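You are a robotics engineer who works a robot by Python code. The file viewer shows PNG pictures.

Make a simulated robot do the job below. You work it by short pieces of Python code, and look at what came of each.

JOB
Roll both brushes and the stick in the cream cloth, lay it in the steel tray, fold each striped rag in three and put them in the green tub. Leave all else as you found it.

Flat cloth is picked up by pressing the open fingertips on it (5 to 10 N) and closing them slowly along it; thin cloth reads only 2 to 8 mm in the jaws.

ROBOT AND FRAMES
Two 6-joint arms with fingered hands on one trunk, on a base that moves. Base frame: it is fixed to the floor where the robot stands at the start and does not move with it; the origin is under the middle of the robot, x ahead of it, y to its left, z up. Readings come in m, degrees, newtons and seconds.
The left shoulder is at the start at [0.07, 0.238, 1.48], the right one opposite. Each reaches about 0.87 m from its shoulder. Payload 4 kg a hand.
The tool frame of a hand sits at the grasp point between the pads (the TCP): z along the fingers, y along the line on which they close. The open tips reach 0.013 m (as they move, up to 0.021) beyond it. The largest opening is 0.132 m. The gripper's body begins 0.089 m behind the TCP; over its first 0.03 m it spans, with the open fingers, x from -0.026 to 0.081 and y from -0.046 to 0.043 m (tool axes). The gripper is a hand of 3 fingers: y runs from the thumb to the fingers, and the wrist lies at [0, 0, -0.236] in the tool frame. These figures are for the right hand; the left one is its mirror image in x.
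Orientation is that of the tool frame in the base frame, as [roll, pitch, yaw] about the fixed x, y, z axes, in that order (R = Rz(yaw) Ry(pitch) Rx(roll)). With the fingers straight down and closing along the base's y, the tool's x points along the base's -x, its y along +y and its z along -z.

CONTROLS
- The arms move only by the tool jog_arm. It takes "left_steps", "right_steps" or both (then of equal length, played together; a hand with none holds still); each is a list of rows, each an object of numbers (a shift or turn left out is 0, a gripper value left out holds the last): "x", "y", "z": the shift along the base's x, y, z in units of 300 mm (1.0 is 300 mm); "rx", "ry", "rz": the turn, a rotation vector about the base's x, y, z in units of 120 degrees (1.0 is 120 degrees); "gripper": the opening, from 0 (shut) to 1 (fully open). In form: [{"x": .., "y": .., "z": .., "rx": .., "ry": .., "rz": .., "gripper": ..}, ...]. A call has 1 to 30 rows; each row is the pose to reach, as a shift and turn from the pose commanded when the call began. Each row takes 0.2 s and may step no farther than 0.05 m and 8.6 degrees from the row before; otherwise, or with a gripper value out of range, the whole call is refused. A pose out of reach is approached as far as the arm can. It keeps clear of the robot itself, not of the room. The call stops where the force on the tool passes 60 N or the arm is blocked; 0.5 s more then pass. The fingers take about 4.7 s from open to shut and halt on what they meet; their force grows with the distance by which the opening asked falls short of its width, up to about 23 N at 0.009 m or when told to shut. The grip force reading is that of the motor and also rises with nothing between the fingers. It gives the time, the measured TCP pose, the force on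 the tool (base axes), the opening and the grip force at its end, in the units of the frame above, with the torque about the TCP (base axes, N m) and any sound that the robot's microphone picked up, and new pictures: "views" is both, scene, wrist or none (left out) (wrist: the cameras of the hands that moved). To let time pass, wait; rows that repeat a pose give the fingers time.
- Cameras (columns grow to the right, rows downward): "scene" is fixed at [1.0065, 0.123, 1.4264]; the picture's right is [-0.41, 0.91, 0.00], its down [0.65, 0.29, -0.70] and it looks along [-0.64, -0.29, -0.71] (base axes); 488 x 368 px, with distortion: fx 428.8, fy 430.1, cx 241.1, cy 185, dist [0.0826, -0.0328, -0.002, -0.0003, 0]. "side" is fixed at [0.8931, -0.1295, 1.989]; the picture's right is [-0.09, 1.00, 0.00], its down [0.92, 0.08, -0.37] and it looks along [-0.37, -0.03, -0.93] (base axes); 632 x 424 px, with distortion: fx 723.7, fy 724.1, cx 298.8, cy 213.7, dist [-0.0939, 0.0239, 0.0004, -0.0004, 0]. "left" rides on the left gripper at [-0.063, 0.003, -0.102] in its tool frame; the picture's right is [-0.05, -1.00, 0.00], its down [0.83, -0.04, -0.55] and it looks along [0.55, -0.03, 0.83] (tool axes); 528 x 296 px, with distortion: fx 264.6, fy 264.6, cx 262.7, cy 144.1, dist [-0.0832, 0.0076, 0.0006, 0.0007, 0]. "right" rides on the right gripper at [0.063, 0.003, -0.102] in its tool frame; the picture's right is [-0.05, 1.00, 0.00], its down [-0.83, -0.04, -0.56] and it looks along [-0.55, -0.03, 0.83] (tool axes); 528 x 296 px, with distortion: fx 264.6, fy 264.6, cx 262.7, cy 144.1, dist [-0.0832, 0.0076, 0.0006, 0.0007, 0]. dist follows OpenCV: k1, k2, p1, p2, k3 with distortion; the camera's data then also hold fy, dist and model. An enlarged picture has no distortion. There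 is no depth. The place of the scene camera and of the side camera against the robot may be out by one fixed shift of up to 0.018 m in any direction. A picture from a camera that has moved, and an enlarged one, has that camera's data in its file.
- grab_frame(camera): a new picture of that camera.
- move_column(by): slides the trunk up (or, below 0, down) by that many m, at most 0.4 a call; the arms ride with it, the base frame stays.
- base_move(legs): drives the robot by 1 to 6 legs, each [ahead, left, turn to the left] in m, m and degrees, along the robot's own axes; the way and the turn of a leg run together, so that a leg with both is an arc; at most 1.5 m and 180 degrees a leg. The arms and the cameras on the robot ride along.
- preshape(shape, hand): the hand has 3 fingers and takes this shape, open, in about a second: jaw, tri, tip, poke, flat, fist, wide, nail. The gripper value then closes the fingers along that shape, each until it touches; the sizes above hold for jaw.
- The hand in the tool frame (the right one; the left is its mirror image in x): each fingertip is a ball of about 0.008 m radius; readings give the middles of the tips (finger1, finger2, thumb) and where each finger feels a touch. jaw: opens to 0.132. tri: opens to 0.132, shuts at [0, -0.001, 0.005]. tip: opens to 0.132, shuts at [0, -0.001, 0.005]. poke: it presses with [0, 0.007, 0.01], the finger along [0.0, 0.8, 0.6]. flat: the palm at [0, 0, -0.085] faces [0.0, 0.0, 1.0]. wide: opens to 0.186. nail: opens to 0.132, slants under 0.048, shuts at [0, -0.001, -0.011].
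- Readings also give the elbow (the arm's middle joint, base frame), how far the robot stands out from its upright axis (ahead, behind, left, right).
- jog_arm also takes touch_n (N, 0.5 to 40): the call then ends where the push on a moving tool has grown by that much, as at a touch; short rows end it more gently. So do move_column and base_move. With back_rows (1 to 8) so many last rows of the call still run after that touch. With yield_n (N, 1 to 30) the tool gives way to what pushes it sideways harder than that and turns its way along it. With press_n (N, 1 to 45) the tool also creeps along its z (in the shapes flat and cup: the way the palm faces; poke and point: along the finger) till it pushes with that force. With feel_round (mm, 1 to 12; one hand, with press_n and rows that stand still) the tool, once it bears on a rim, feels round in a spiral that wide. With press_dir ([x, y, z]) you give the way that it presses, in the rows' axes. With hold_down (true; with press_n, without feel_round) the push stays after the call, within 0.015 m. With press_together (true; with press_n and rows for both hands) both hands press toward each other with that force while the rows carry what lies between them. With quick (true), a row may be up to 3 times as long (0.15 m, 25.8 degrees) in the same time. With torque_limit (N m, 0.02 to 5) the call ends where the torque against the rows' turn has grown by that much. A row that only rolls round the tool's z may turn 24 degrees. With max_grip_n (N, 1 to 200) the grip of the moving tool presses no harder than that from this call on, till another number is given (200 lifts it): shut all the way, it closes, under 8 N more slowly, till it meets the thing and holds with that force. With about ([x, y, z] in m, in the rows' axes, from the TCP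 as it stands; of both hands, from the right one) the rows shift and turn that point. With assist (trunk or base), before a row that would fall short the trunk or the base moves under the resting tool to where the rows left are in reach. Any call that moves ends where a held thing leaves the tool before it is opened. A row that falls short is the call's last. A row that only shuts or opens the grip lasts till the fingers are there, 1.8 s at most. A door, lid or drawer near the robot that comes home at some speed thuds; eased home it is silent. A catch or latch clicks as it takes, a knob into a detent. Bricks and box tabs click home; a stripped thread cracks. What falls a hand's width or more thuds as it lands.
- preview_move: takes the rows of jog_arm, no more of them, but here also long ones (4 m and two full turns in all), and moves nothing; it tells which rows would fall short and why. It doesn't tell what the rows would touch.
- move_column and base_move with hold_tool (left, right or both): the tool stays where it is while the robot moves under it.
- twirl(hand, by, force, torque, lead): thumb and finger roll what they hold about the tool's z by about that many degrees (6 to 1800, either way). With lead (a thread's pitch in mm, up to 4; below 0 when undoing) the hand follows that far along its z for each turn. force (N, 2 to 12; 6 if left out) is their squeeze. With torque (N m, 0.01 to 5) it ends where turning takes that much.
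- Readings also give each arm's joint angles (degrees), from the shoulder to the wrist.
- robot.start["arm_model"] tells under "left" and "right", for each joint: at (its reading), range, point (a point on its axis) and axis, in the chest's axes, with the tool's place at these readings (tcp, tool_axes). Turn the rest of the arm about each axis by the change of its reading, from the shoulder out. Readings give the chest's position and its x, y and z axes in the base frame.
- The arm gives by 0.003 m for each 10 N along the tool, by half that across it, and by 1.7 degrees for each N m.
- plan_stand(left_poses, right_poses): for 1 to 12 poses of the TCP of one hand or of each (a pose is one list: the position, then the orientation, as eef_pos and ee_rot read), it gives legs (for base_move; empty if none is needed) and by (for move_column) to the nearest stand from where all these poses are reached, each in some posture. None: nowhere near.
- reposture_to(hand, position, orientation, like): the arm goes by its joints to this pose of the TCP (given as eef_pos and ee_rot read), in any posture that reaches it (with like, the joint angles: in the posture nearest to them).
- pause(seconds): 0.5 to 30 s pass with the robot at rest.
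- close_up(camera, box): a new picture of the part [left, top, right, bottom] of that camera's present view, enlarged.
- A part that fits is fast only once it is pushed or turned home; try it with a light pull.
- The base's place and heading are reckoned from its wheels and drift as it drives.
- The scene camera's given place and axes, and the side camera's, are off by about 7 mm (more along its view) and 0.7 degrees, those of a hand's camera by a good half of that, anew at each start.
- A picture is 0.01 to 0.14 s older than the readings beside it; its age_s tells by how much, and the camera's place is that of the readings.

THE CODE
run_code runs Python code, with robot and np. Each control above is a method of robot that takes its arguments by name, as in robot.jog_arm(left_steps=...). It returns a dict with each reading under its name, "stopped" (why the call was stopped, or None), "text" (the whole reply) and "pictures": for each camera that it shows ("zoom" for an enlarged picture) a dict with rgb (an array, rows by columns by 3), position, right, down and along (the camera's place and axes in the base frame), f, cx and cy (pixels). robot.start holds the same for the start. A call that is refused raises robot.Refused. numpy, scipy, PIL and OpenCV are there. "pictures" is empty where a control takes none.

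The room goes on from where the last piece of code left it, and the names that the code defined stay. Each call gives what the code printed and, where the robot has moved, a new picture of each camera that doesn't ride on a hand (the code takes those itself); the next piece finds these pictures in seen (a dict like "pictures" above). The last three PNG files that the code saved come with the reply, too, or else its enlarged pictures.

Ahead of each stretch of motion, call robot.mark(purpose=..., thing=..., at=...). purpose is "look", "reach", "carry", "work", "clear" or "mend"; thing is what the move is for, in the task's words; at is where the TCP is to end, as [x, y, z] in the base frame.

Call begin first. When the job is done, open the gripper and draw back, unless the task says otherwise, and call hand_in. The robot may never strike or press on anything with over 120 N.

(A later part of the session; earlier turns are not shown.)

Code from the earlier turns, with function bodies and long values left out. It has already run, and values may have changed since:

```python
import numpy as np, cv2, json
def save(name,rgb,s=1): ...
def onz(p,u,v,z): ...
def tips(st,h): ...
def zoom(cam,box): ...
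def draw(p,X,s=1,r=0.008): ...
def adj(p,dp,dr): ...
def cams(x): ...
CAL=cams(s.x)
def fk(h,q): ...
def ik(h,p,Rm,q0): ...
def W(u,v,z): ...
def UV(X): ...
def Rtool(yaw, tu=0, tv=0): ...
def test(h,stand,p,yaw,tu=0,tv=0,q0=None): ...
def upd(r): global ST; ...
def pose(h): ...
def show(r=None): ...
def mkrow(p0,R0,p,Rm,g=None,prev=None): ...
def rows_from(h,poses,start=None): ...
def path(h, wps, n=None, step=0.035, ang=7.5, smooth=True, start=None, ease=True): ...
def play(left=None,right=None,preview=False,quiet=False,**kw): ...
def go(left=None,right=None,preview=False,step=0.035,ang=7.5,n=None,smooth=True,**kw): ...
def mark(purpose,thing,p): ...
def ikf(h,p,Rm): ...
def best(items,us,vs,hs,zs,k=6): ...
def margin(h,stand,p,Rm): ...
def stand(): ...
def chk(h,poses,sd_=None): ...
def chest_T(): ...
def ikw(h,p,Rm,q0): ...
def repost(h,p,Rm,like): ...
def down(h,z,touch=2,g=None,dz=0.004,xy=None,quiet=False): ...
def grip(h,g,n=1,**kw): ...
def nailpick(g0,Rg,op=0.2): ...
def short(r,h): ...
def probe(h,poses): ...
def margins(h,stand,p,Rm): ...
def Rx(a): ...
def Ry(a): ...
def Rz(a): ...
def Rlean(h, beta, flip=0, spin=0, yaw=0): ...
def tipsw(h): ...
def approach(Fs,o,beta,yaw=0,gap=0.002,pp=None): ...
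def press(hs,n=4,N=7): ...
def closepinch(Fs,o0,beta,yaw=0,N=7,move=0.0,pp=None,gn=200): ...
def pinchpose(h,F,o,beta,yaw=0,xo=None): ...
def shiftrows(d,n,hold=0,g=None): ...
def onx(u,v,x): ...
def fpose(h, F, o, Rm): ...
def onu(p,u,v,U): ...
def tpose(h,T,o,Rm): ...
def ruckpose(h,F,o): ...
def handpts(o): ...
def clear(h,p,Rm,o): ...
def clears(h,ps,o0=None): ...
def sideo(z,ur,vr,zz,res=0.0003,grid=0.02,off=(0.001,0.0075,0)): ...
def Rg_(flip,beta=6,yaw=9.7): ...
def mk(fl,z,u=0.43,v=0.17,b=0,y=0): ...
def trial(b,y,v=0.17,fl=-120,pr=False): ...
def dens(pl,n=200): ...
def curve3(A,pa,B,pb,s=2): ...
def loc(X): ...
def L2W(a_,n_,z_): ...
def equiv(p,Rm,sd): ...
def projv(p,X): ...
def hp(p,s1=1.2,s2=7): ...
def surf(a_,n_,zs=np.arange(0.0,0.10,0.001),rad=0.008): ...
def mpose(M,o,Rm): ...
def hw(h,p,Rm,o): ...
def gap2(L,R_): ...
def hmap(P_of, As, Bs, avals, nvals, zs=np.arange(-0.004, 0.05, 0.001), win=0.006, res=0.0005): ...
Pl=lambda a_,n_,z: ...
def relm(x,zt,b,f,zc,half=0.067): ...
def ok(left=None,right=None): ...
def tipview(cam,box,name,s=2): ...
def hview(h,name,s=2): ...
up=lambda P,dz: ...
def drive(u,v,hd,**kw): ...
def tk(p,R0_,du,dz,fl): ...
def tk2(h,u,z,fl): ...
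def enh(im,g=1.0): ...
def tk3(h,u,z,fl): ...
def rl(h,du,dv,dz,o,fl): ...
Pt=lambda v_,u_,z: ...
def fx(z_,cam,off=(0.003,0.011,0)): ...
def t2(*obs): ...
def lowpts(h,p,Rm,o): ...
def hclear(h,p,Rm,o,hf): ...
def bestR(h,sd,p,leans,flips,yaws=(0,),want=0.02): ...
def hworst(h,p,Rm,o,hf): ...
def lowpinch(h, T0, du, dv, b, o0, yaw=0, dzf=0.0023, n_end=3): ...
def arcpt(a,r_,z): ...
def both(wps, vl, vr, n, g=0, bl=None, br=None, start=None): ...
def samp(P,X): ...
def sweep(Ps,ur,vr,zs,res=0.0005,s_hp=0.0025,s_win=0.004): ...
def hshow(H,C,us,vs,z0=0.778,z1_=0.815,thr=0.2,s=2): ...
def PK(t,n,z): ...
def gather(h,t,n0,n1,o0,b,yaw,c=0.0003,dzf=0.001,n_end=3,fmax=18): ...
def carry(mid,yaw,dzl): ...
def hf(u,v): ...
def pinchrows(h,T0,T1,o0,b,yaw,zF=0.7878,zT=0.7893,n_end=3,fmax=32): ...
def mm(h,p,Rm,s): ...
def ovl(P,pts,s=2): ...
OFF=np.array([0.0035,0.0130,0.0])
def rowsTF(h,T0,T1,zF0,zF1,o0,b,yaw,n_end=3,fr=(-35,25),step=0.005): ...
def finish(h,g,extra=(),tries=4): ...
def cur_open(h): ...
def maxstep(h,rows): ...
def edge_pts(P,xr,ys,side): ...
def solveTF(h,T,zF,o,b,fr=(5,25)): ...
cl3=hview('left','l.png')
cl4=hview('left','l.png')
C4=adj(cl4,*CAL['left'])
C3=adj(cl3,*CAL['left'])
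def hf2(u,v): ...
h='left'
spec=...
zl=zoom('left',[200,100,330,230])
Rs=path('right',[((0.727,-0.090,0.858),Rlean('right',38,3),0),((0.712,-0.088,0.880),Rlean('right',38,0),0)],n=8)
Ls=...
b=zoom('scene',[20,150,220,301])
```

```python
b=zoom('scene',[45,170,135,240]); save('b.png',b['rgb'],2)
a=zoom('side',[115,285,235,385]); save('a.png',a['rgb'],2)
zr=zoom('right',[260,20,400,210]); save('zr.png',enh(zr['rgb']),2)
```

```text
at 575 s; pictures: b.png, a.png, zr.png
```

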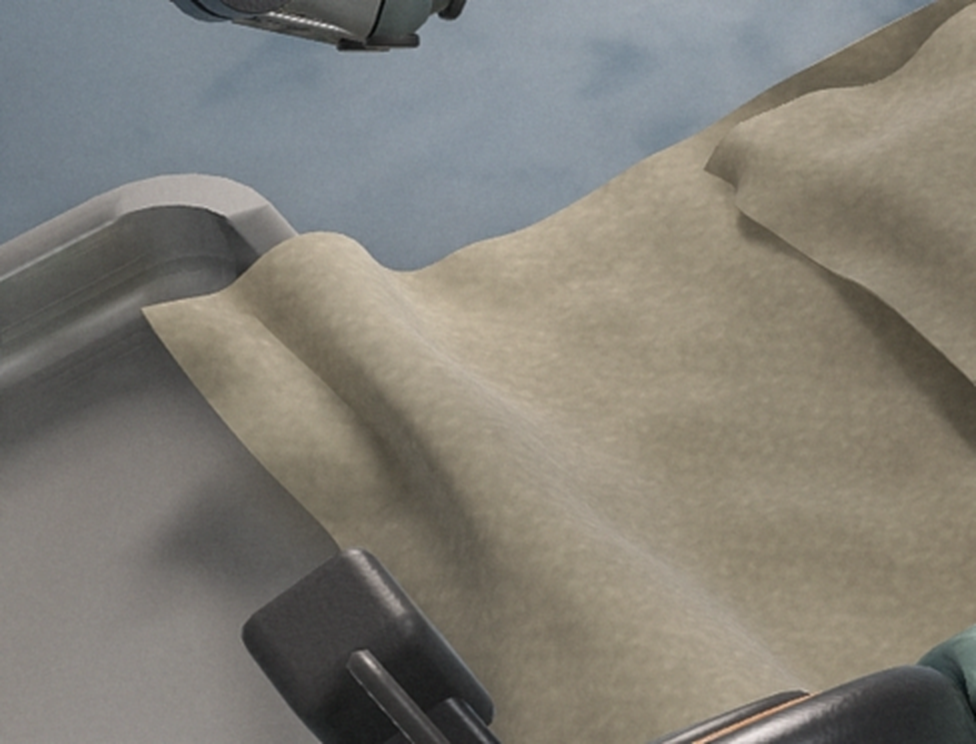

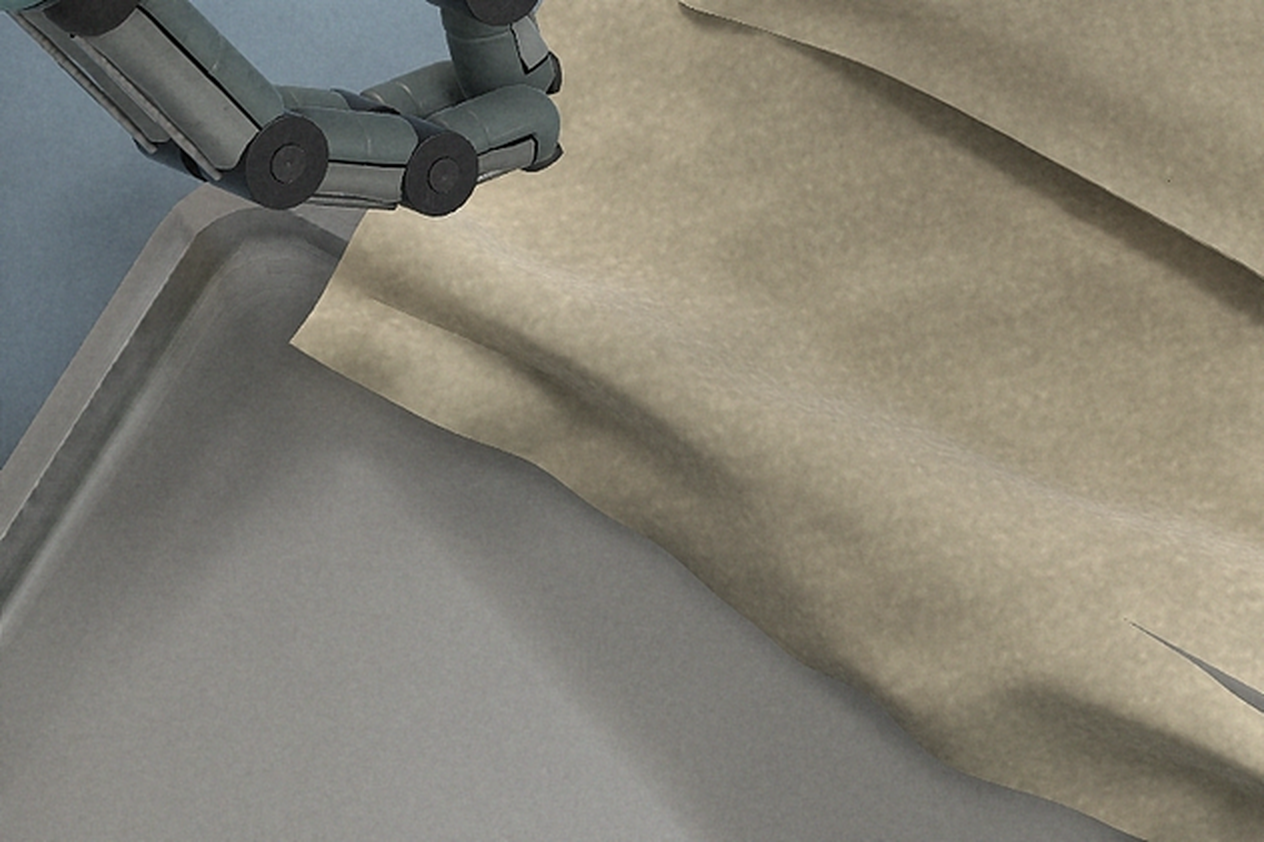

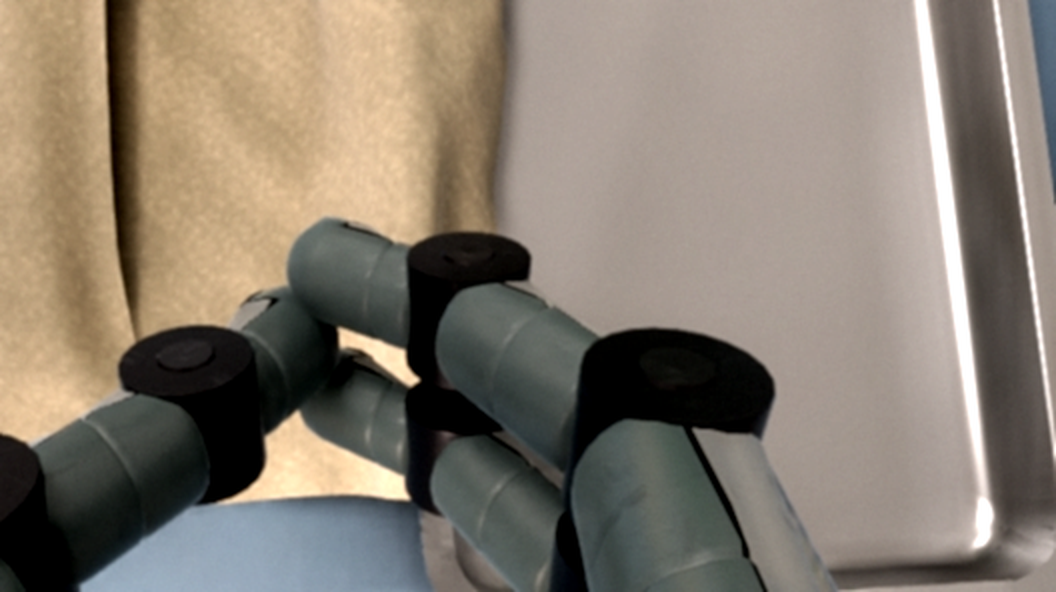

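```python
A=fx(a,'side',OFF); B=fx(b,'scene',OFF)
print(t2((A,290,343),(B,141,308)))
print(curve3(B,[(160,340),(185,375),(210,408),(250,455),(290,497),(335,545)],A,[(290,343),(340,372),(400,405),(450,430),(530,461),(600,510),(670,553),(740,615),(810,667)]).round(4))
```

```text
(array([ 0.7624, -0.113 ,  0.8134]), array([0.0005, 0.0005]))
[[ 0.7611 -0.117   0.8005  0.0004]
 [ 0.7594 -0.1208  0.7863  0.    ]
 [ 0.7594 -0.1114  0.7851  0.    ]
 [ 0.7594 -0.0949  0.7862  0.    ]
 [ 0.7586 -0.0817  0.7853  0.    ]
 [ 0.7564 -0.0729  0.778   0.    ]]
at 575 s; pictures: none, as the robot has not moved
```

```python
h='right'; o=0.03
Rm=Rlean(h,35,20); p1=fpose(h,(0.777,-0.098,0.7955),o,Rm)
Rs=path(h,[((0.742,-0.089,0.862),Rlean(h,37,8),o/.132),(p1+[0.002,0,0.022],Rlean(h,36,16),o/.132),(p1,Rm,o/.132)],n=10)
print([round(hclear(h,x[0],x[1],o,hf2),3) for x in Rs],maxstep(h,Rs),chk(h,Rs)); assert ok(None,Rs)
mark('mend','cream cloth (right tail corner)',p1)
r=play(right=Rs)
cr6=hview('right','r.png')
b=zoom('scene',[25,170,115,240]); save('b.png',b['rgb'],2)
```

```text
[np.float64(0.053), np.float64(0.064), np.float64(0.061), np.float64(0.055), np.float64(0.043), np.float64(0.033), np.float64(0.026), np.float64(0.02), np.float64(0.01), np.float64(0.003)] (0.0099, 2.33) (0.022, 'wrist', 3)
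left uvz [0.7724 0.1258 0.8415] z [-0.14 -0.59 -0.8 ] y [ 0.98 -0.   -0.17] open 0.0288 gf 0.1 F [0.5 0.8 2.6] q [35.4, -2.0, 0.0, 63.5, 35.7, -104.7, 11.8]
right uvz [ 0.7585 -0.0911  0.8139] z [-0.28  0.57 -0.77] y [ 0.94 -0.   -0.34] open 0.031 gf 0.0 F [-0.6 -2.   1.7] q [40.1, 3.4, 0.0, 49.3, 38.7, -106.9, 9.8]
t 577.2 stopped None chest [0.211 0.041 1.256] base [0.2089, -0.0491, -23.3]
  | right joints allow a turn about the tool's z of: [160.0, -180.0]
at 577 s; pictures: scene, side, r.png, b.png
```

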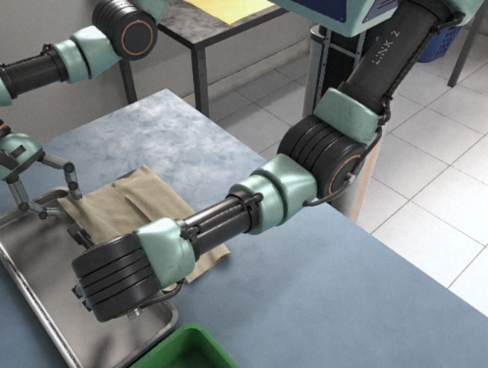

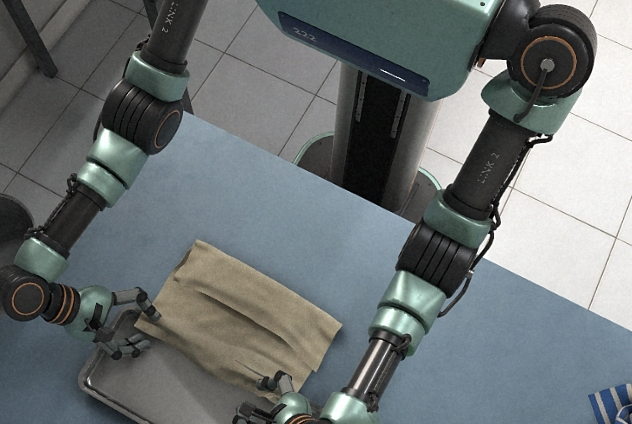

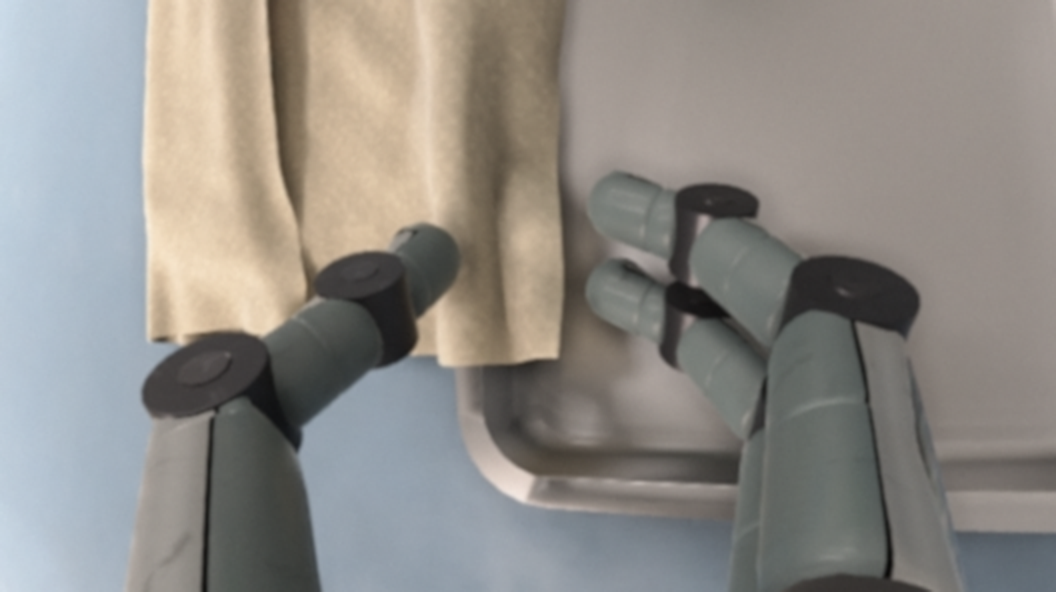

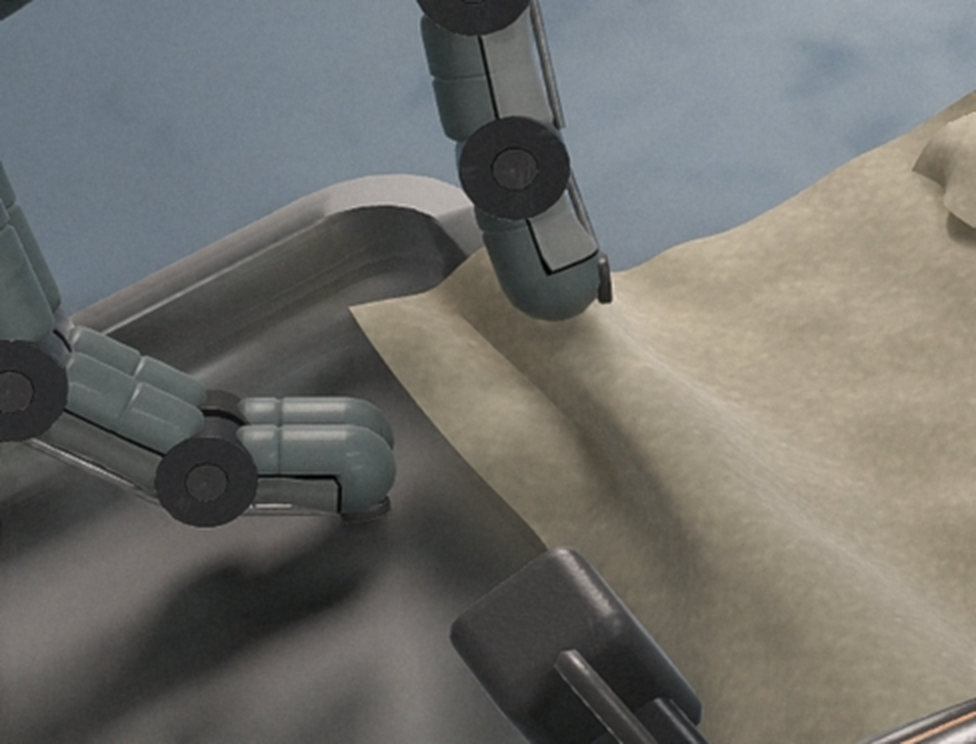

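```python
B=fx(b,'scene',OFF)
print(t2((cr6,558,358),(A,290,343)), t2((cr6,558,358),(B,350,307)))
pa=[(560,330),(562,300),(563,270),(562,240),(560,210),(559,180)]
print(curve3(cr6,pa,B,[(350,307),(385,365),(425,412),(470,465),(510,507),(545,545)]).round(4))
print(curve3(cr6,pa,A,[(290,343),(340,372),(400,405),(450,430),(530,461),(600,510),(670,553)]).round(4))
T=tipsw('right'); print(T.round(4)); save('b.png',ovl(B,T))
```

```text
(array([ 0.7625, -0.1128,  0.8101]), array([0.0014, 0.0014])) (array([ 0.7639, -0.1114,  0.8145]), array([0.001, 0.001]))
[[ 0.7627 -0.1056  0.8055  0.    ]
 [ 0.7617 -0.0986  0.7996  0.    ]
 [ 0.7604 -0.0908  0.7937  0.    ]
 [ 0.7596 -0.0827  0.7909  0.    ]
 [ 0.7584 -0.074   0.7876  0.    ]
 [ 0.7582 -0.0656  0.787   0.0002]]
[[ 0.7608 -0.106   0.7994  0.    ]
 [ 0.7604 -0.0986  0.7954  0.    ]
 [ 0.76   -0.0908  0.7925  0.0001]
 [ 0.7593 -0.0825  0.7898  0.    ]
 [ 0.7573 -0.0734  0.7841  0.    ]
 [ 0.7564 -0.064   0.7805  0.    ]]
[[ 0.7812 -0.0781  0.8088]
 [ 0.7767 -0.099   0.7957]
 [ 0.7353 -0.0881  0.8187]]
at 577 s; pictures: b.png
```

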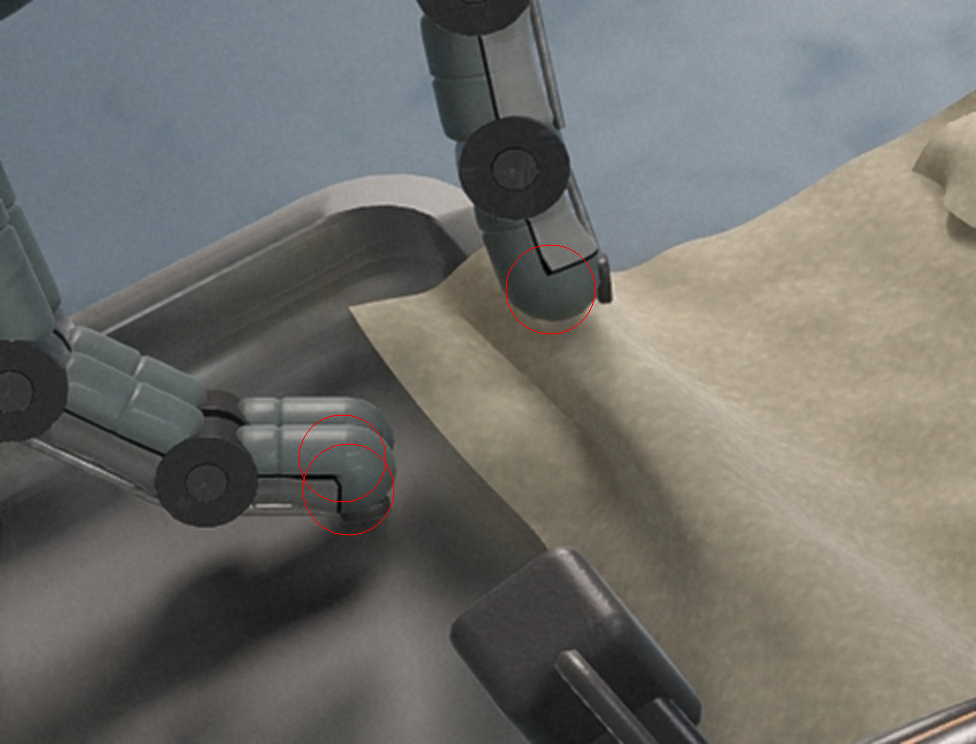

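```python
h='right'; o=0.03
Rm=Rlean(h,35,21)
Rs=[(fpose(h,F,o,Rm),Rm,o/.132) for F in [(0.776,-0.106,0.7945),(0.772,-0.114,0.7935),(0.765,-0.116,0.7933),(0.757,-0.114,0.7933),(0.751,-0.110,0.7935),(0.7495,-0.107,0.7945)]]
print([round(hclear(h,x[0],x[1],o,hf2),4) for x in Rs],maxstep(h,Rs),chk(h,Rs)); assert ok(None,Rs)
mark('reach','cream cloth (right tail corner)',Rs[-1][0])
r=play(right=Rs)
cr6=hview('right','r.png')
b=zoom('scene',[25,170,115,240]); save('b.png',b['rgb'],2)
```

```text
[np.float64(0.002), np.float64(-0.0038), np.float64(-0.004), np.float64(-0.004), np.float64(0.001), np.float64(0.002)] (0.009, 0.87) (0.019, 'wrist', 5)
left uvz [0.7727 0.1259 0.8414] z [-0.14 -0.59 -0.8 ] y [ 0.98  0.   -0.17] open 0.0288 gf 0.0 F [0.5 0.8 2.5] q [35.5, -2.0, 0.0, 63.4, 35.7, -104.7, 11.8]
right uvz [ 0.7328 -0.0999  0.8134] z [-0.29  0.57 -0.77] y [ 0.93  0.01 -0.36] open 0.031 gf 0.0 F [-0.8 -2.1  1.5] q [34.4, 4.6, 0.0, 58.6, 40.5, -110.8, 11.9]
t 578.6 stopped None chest [0.211 0.041 1.256] base [0.2089, -0.0491, -23.3]
  | right joints allow a turn about the tool's z of: [160.0, -180.0]
at 579 s; pictures: scene, side, r.png, b.png
```

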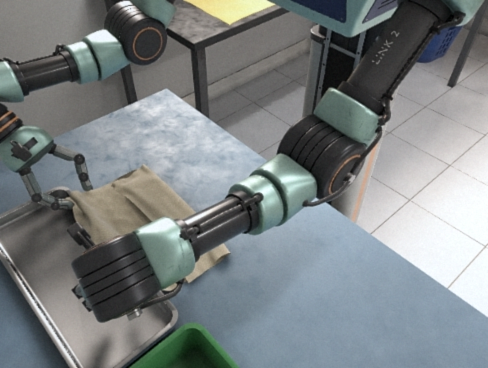

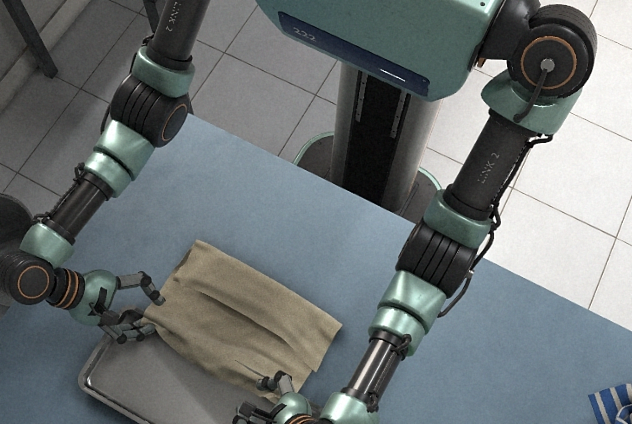

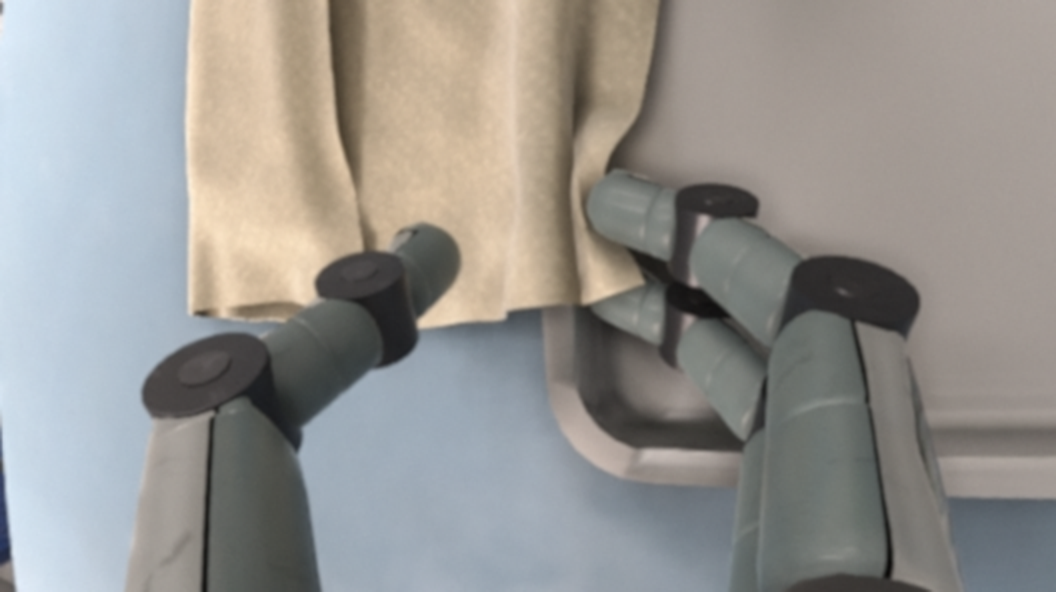

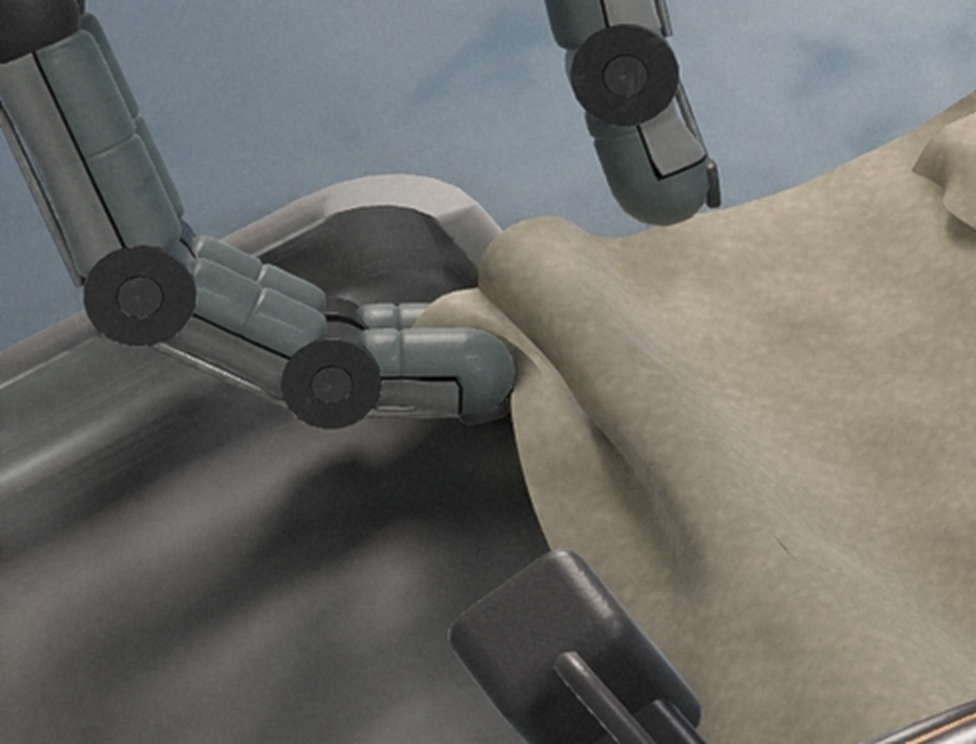

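```python
h='right'; Rs=[]
for T,f,o in [((0.7135,-0.096,0.8165),19,0.0255),((0.7185,-0.095,0.8158),19,0.020),((0.7235,-0.0945,0.8158),19,0.0145),((0.7285,-0.094,0.816),18,0.009),((0.733,-0.094,0.8165),16,0.0035),((0.736,-0.094,0.817),13,0.0),((0.736,-0.094,0.8175),11,0.0),((0.736,-0.094,0.818),10,0.0),((0.735,-0.094,0.820),9,0.0),((0.733,-0.094,0.825),8,0.0)]:
    Rm=Rlean(h,35,f); p=tpose(h,T,max(o,0.002),Rm); Rs.append((p,Rm,o/.132)); print((p-fpose(h,np.zeros(3),max(o,.002),Rm)).round(4),round(hclear(h,p,Rm,o,hf2),4))
print(maxstep(h,Rs)); assert ok(None,Rs)
r=play(right=Rs)
zr=zoom('right',[215,75,335,195]); save('zr.png',enh(zr['rgb']),2)
b=zoom('scene',[35,165,125,235]); save('b.png',b['rgb'],2)
```

```text
[ 0.7512 -0.1053  0.7954] 0.0029
[ 0.751  -0.1043  0.7965] 0.004
[ 0.7508 -0.1038  0.7983] 0.0031
[ 0.7508 -0.1033  0.8006] 0.0002
[ 0.7506 -0.1033  0.8034] 0.0007
[ 0.7528 -0.1033  0.8052] 0.0041
[ 0.7532 -0.1033  0.8063] 0.0046
[ 0.7534 -0.1033  0.8071] 0.0051
[ 0.7526 -0.1033  0.8094] 0.0056
[ 0.7507 -0.1033  0.8147] 0.0091
(0.0056, 3.0)
left uvz [0.7728 0.1259 0.8413] z [-0.14 -0.59 -0.8 ] y [ 0.98  0.   -0.17] open 0.0288 gf 0.0 F [0.6 0.6 2.4] q [35.5, -2.0, 0.0, 63.3, 35.7, -104.6, 11.8]
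right uvz [ 0.743  -0.096   0.8266] z [-0.12  0.58 -0.81] y [ 0.99 -0.   -0.14] open 0.0 gf 15.4 F [-1.1 -1.5  1. ] q [27.5, 5.0, 0.0, 73.8, 41.2, -106.4, 10.4]
t 581.3 stopped None chest [0.211 0.041 1.256] base [0.2089, -0.0491, -23.3]
  | right joints allow a turn about the tool's z of: [160.0, -180.0]
at 581 s; pictures: scene, side, zr.png, b.png
```

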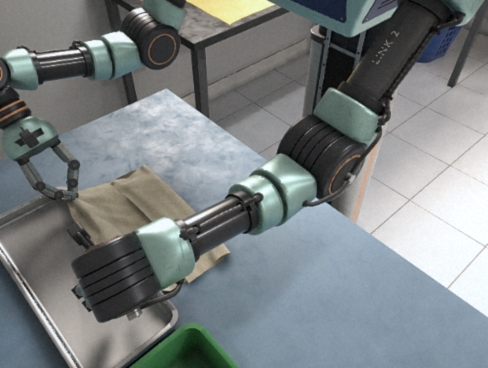

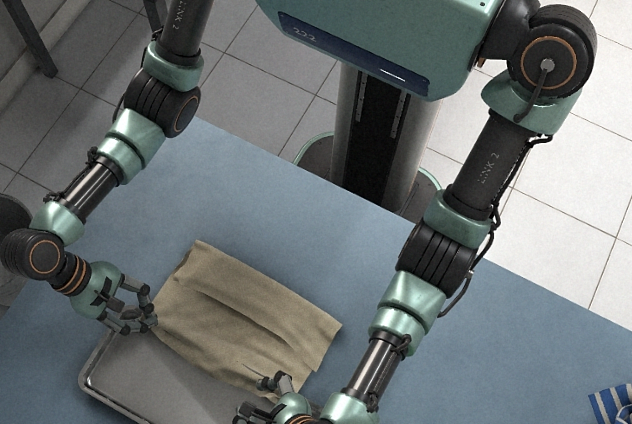

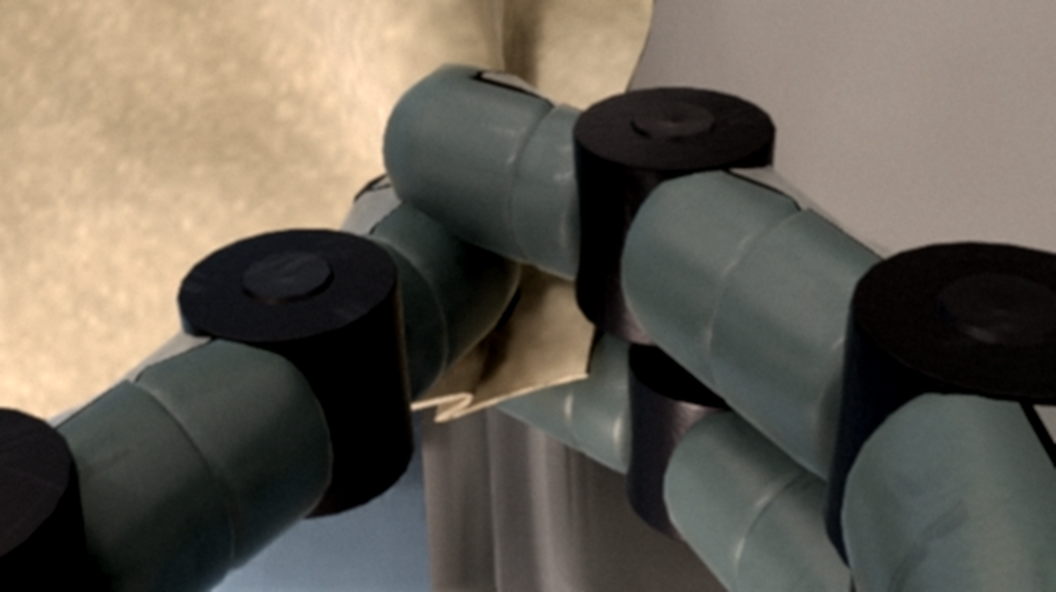

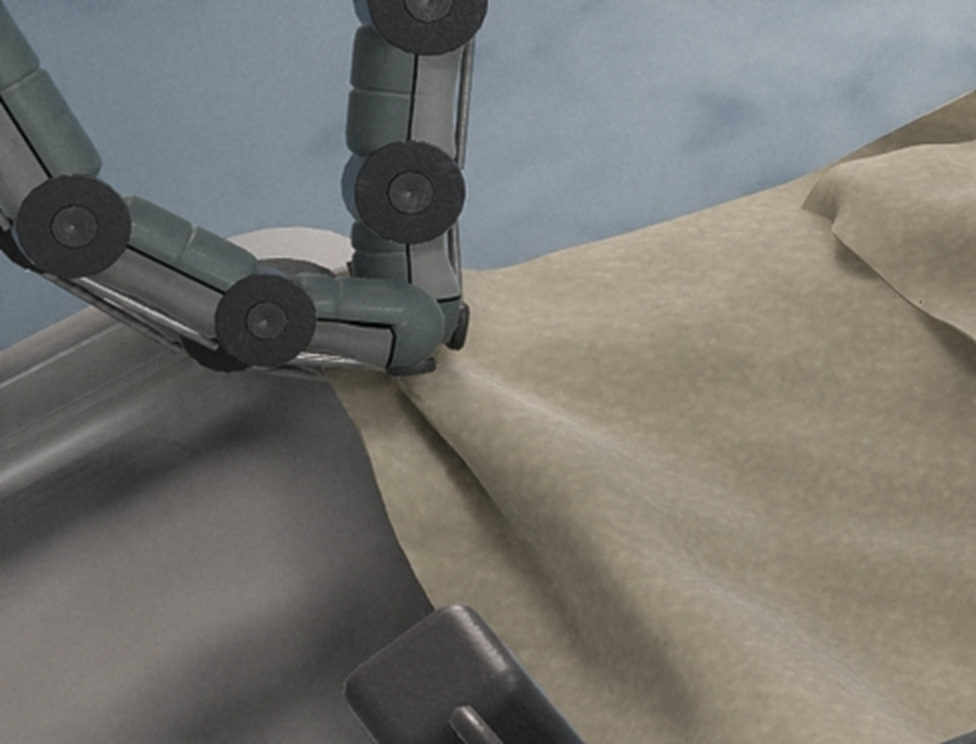

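```python
Rs=path('right',[((0.729,-0.095,0.852),Rlean('right',37,4),0),((0.708,-0.094,0.872),Rlean('right',38,-2),0),((0.690,-0.093,0.882),Rlean('right',39,-6),0)],n=8)
print(maxstep('right',Rs),chk('right',Rs)); assert ok(None,Rs)
mark('work','cream cloth (lift the tail off the rim)',Rs[-1][0])
r=play(right=Rs)
cl5=hview('left','l.png'); a=zoom('side',[100,220,400,421]); save('a.png',a['rgb'],1.5)
b=zoom('scene',[20,150,220,301]); save('b.png',b['rgb'],2)
```

```text
(0.0112, 2.36) (0.032, 'wrist', 2)
left uvz [0.7725 0.1258 0.8414] z [-0.14 -0.59 -0.8 ] y [ 0.98  0.   -0.17] open 0.0288 gf 0.0 F [0.6 0.7 2.6] q [35.6, -2.0, 0.0, 63.2, 35.7, -104.6, 11.7]
right uvz [ 0.6899 -0.0932  0.8821] z [ 0.08  0.63 -0.77] y [ 1.  -0.   0.1] open 0.0 gf 16.1 F [-1.1 -1.3  0.5] q [11.9, 10.2, 0.0, 104.4, 51.2, -103.7, 15.5]
t 583.3 stopped None chest [0.21  0.041 1.256] base [0.2089, -0.0491, -23.3]
  | right joints allow a turn about the tool's z of: [150.0, -180.0]
at 583 s; pictures: scene, side, l.png, a.png, b.png
```

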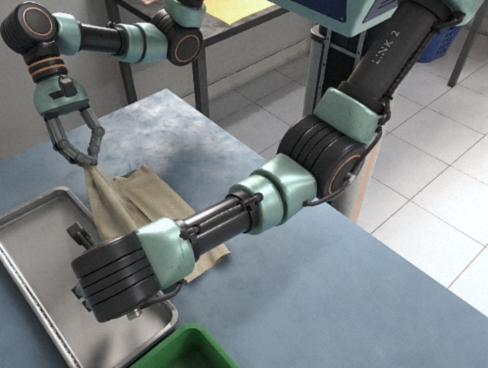

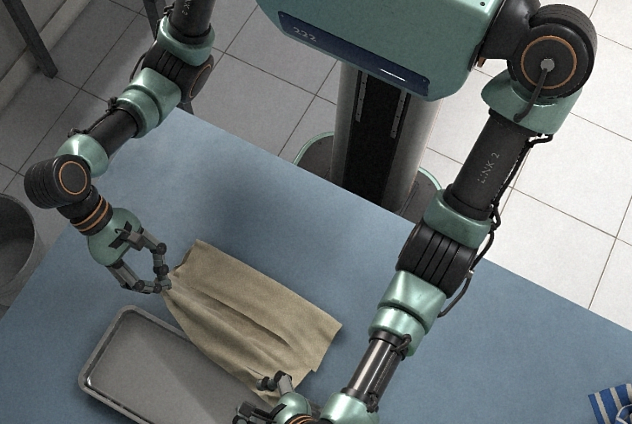

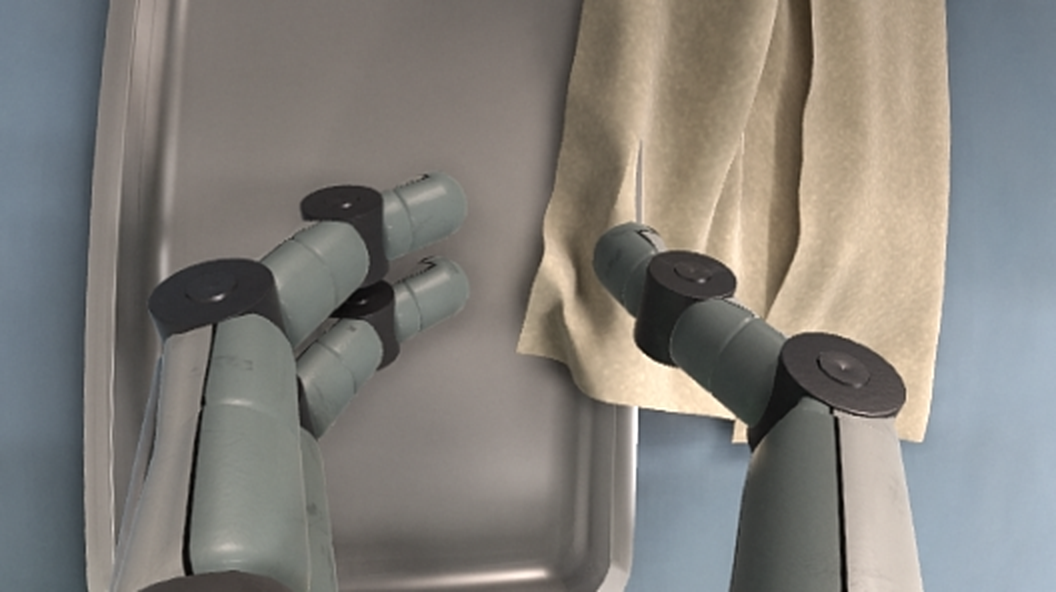

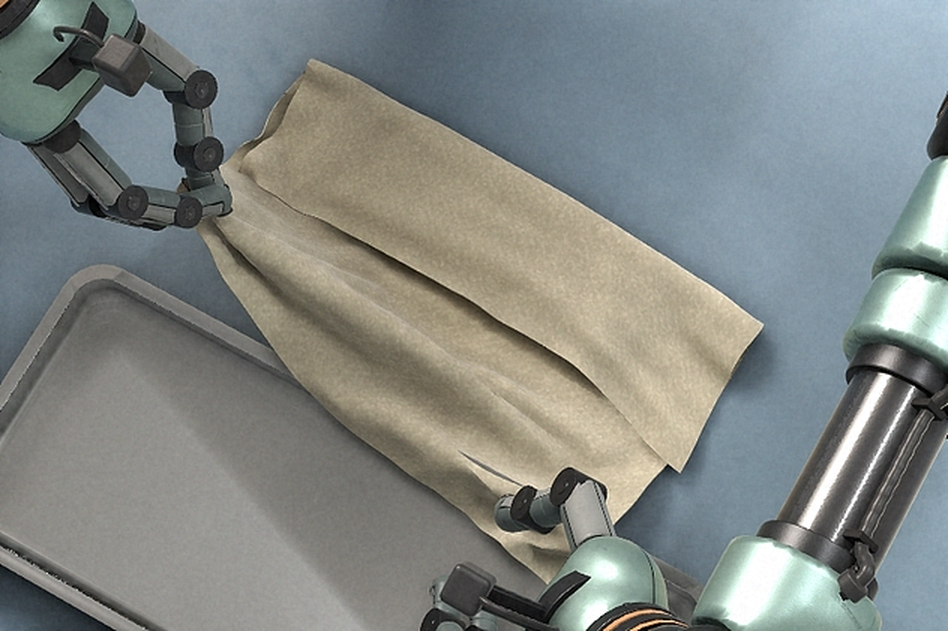

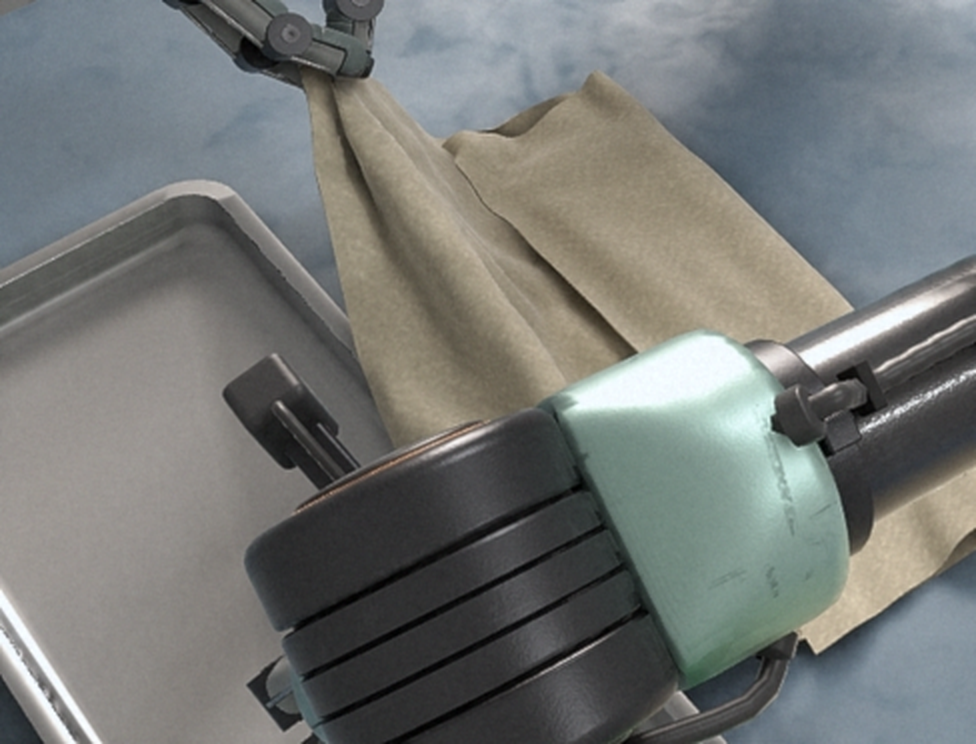

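```python
a=zoom('side',[225,355,315,424]); save('a.png',a['rgb'],2)
zl=zoom('left',[235,90,345,215]); save('zl.png',enh(zl['rgb']),2)
C5=adj(cl5,*CAL['left'])
for z in (0.787,0.795,0.805): print(z,UV(onz(C5,516/2,353/2,z)).round(4),UV(onz(C5,545/2,235/2,z)).round(4))
```

```text
0.787 [0.7613 0.1498 0.787 ] [0.7532 0.1099 0.787 ]
0.795 [0.7629 0.1491 0.795 ] [0.7551 0.1111 0.795 ]
0.805 [0.7649 0.1483 0.805 ] [0.7576 0.1125 0.805 ]
at 583 s; pictures: a.png, zl.png
```

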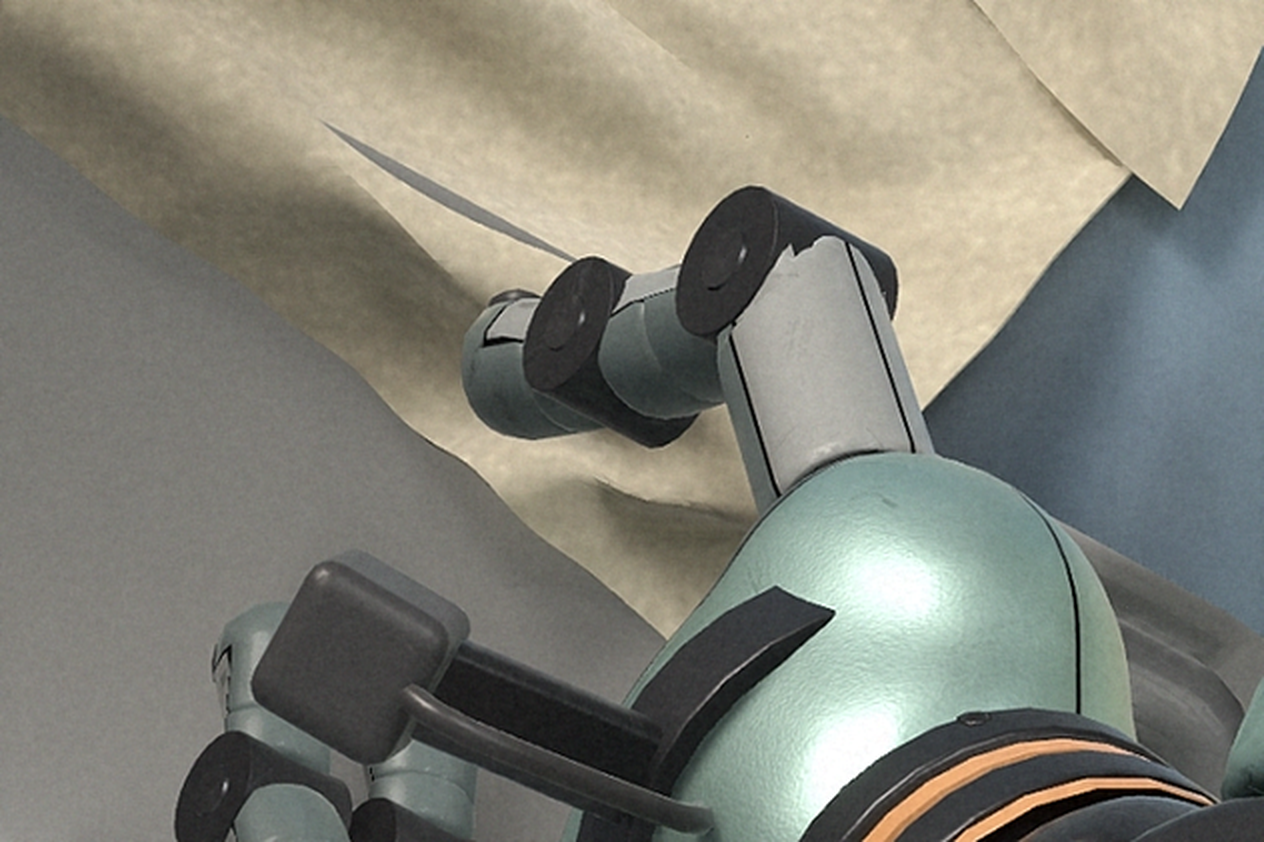

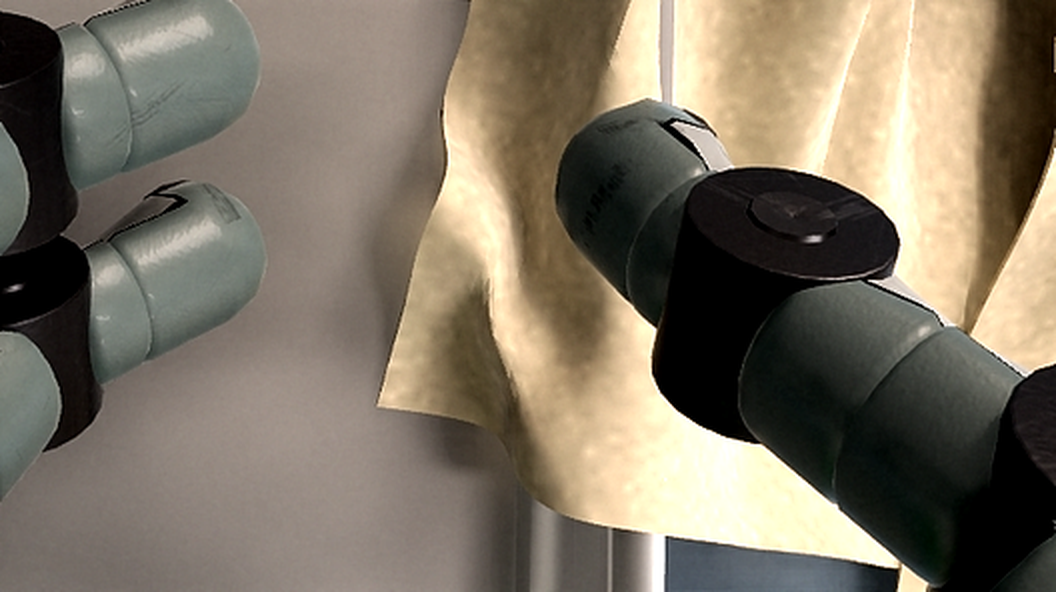

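```python
h='left'; o=0.03
Rm=Rlean(h,35,20); p1=fpose(h,(0.776,0.124,0.7955),o,Rm)
Ls=path(h,[(p1+[0.002,0,0.012],Rlean(h,35,17),o/.132),(p1,Rm,o/.132)],n=5)
print([round(hclear(h,x[0],x[1],o,hf2),3) for x in Ls],maxstep(h,Ls),chk(h,Ls)); assert ok(Ls)
mark('reach','cream cloth (left tail corner)',p1)
r=play(left=Ls)
cl6=hview('left','l.png'); C6=adj(cl6,*CAL['left'])
pa=edge_pts(cl6,(232,285),range(40,190,8),1); pb=edge_pts(cl5,(252,296),range(10,176,3),1)
print(curve3(C6,pa,C5,pb).round(4))
```

```text
[np.float64(0.03), np.float64(0.023), np.float64(0.017), np.float64(0.008), np.float64(0.003)] (0.0079, 2.51) (0.022, 'far', 4)
left uvz [0.7576 0.1172 0.814 ] z [-0.28 -0.57 -0.77] y [ 0.94  0.   -0.34] open 0.0288 gf 0.1 F [0.6 0.8 2.6] q [40.4, -2.9, 0.0, 48.8, 34.8, -104.5, 12.8]
right uvz [ 0.6895 -0.0934  0.882 ] z [ 0.08  0.63 -0.77] y [ 0.99 -0.    0.1 ] open 0.0 gf 16.2 F [-1.  -1.1  0.4] q [11.7, 10.1, 0.0, 104.8, 50.8, -103.7, 15.3]
t 584.9 stopped None chest [0.21  0.041 1.256] base [0.2089, -0.0491, -23.3]
  | left joints allow a turn about the tool's z of: [180.0, -160.0]
[[0.7522 0.0667 0.7994 0.0001]
 [0.7523 0.0711 0.7988 0.0001]
 [0.7524 0.075  0.798  0.    ]
 [0.752  0.0785 0.7956 0.0001]
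 [0.753  0.0835 0.7964 0.0001]
 [0.7527 0.0869 0.7936 0.0001]
 [0.7529 0.0912 0.7921 0.0001]
 [0.7533 0.0954 0.792  0.0001]
 [0.7558 0.101  0.7968 0.0001]
 [0.7571 0.1051 0.797  0.0001]
 [0.7578 0.1095 0.7971 0.0001]
 [0.7578 0.1137 0.7987 0.    ]
 [0.7592 0.1181 0.8039 0.0001]
 [0.5876 0.1061 0.173  0.0003]
 [0.773  0.1255 0.8624 0.    ]
 [0.7573 0.1305 0.7858 0.    ]
 [0.7619 0.1341 0.798  0.0001]
 [0.762  0.1385 0.7944 0.    ]
 [0.763  0.1425 0.7955 0.0001]]
at 585 s; pictures: scene, side, l.png
```

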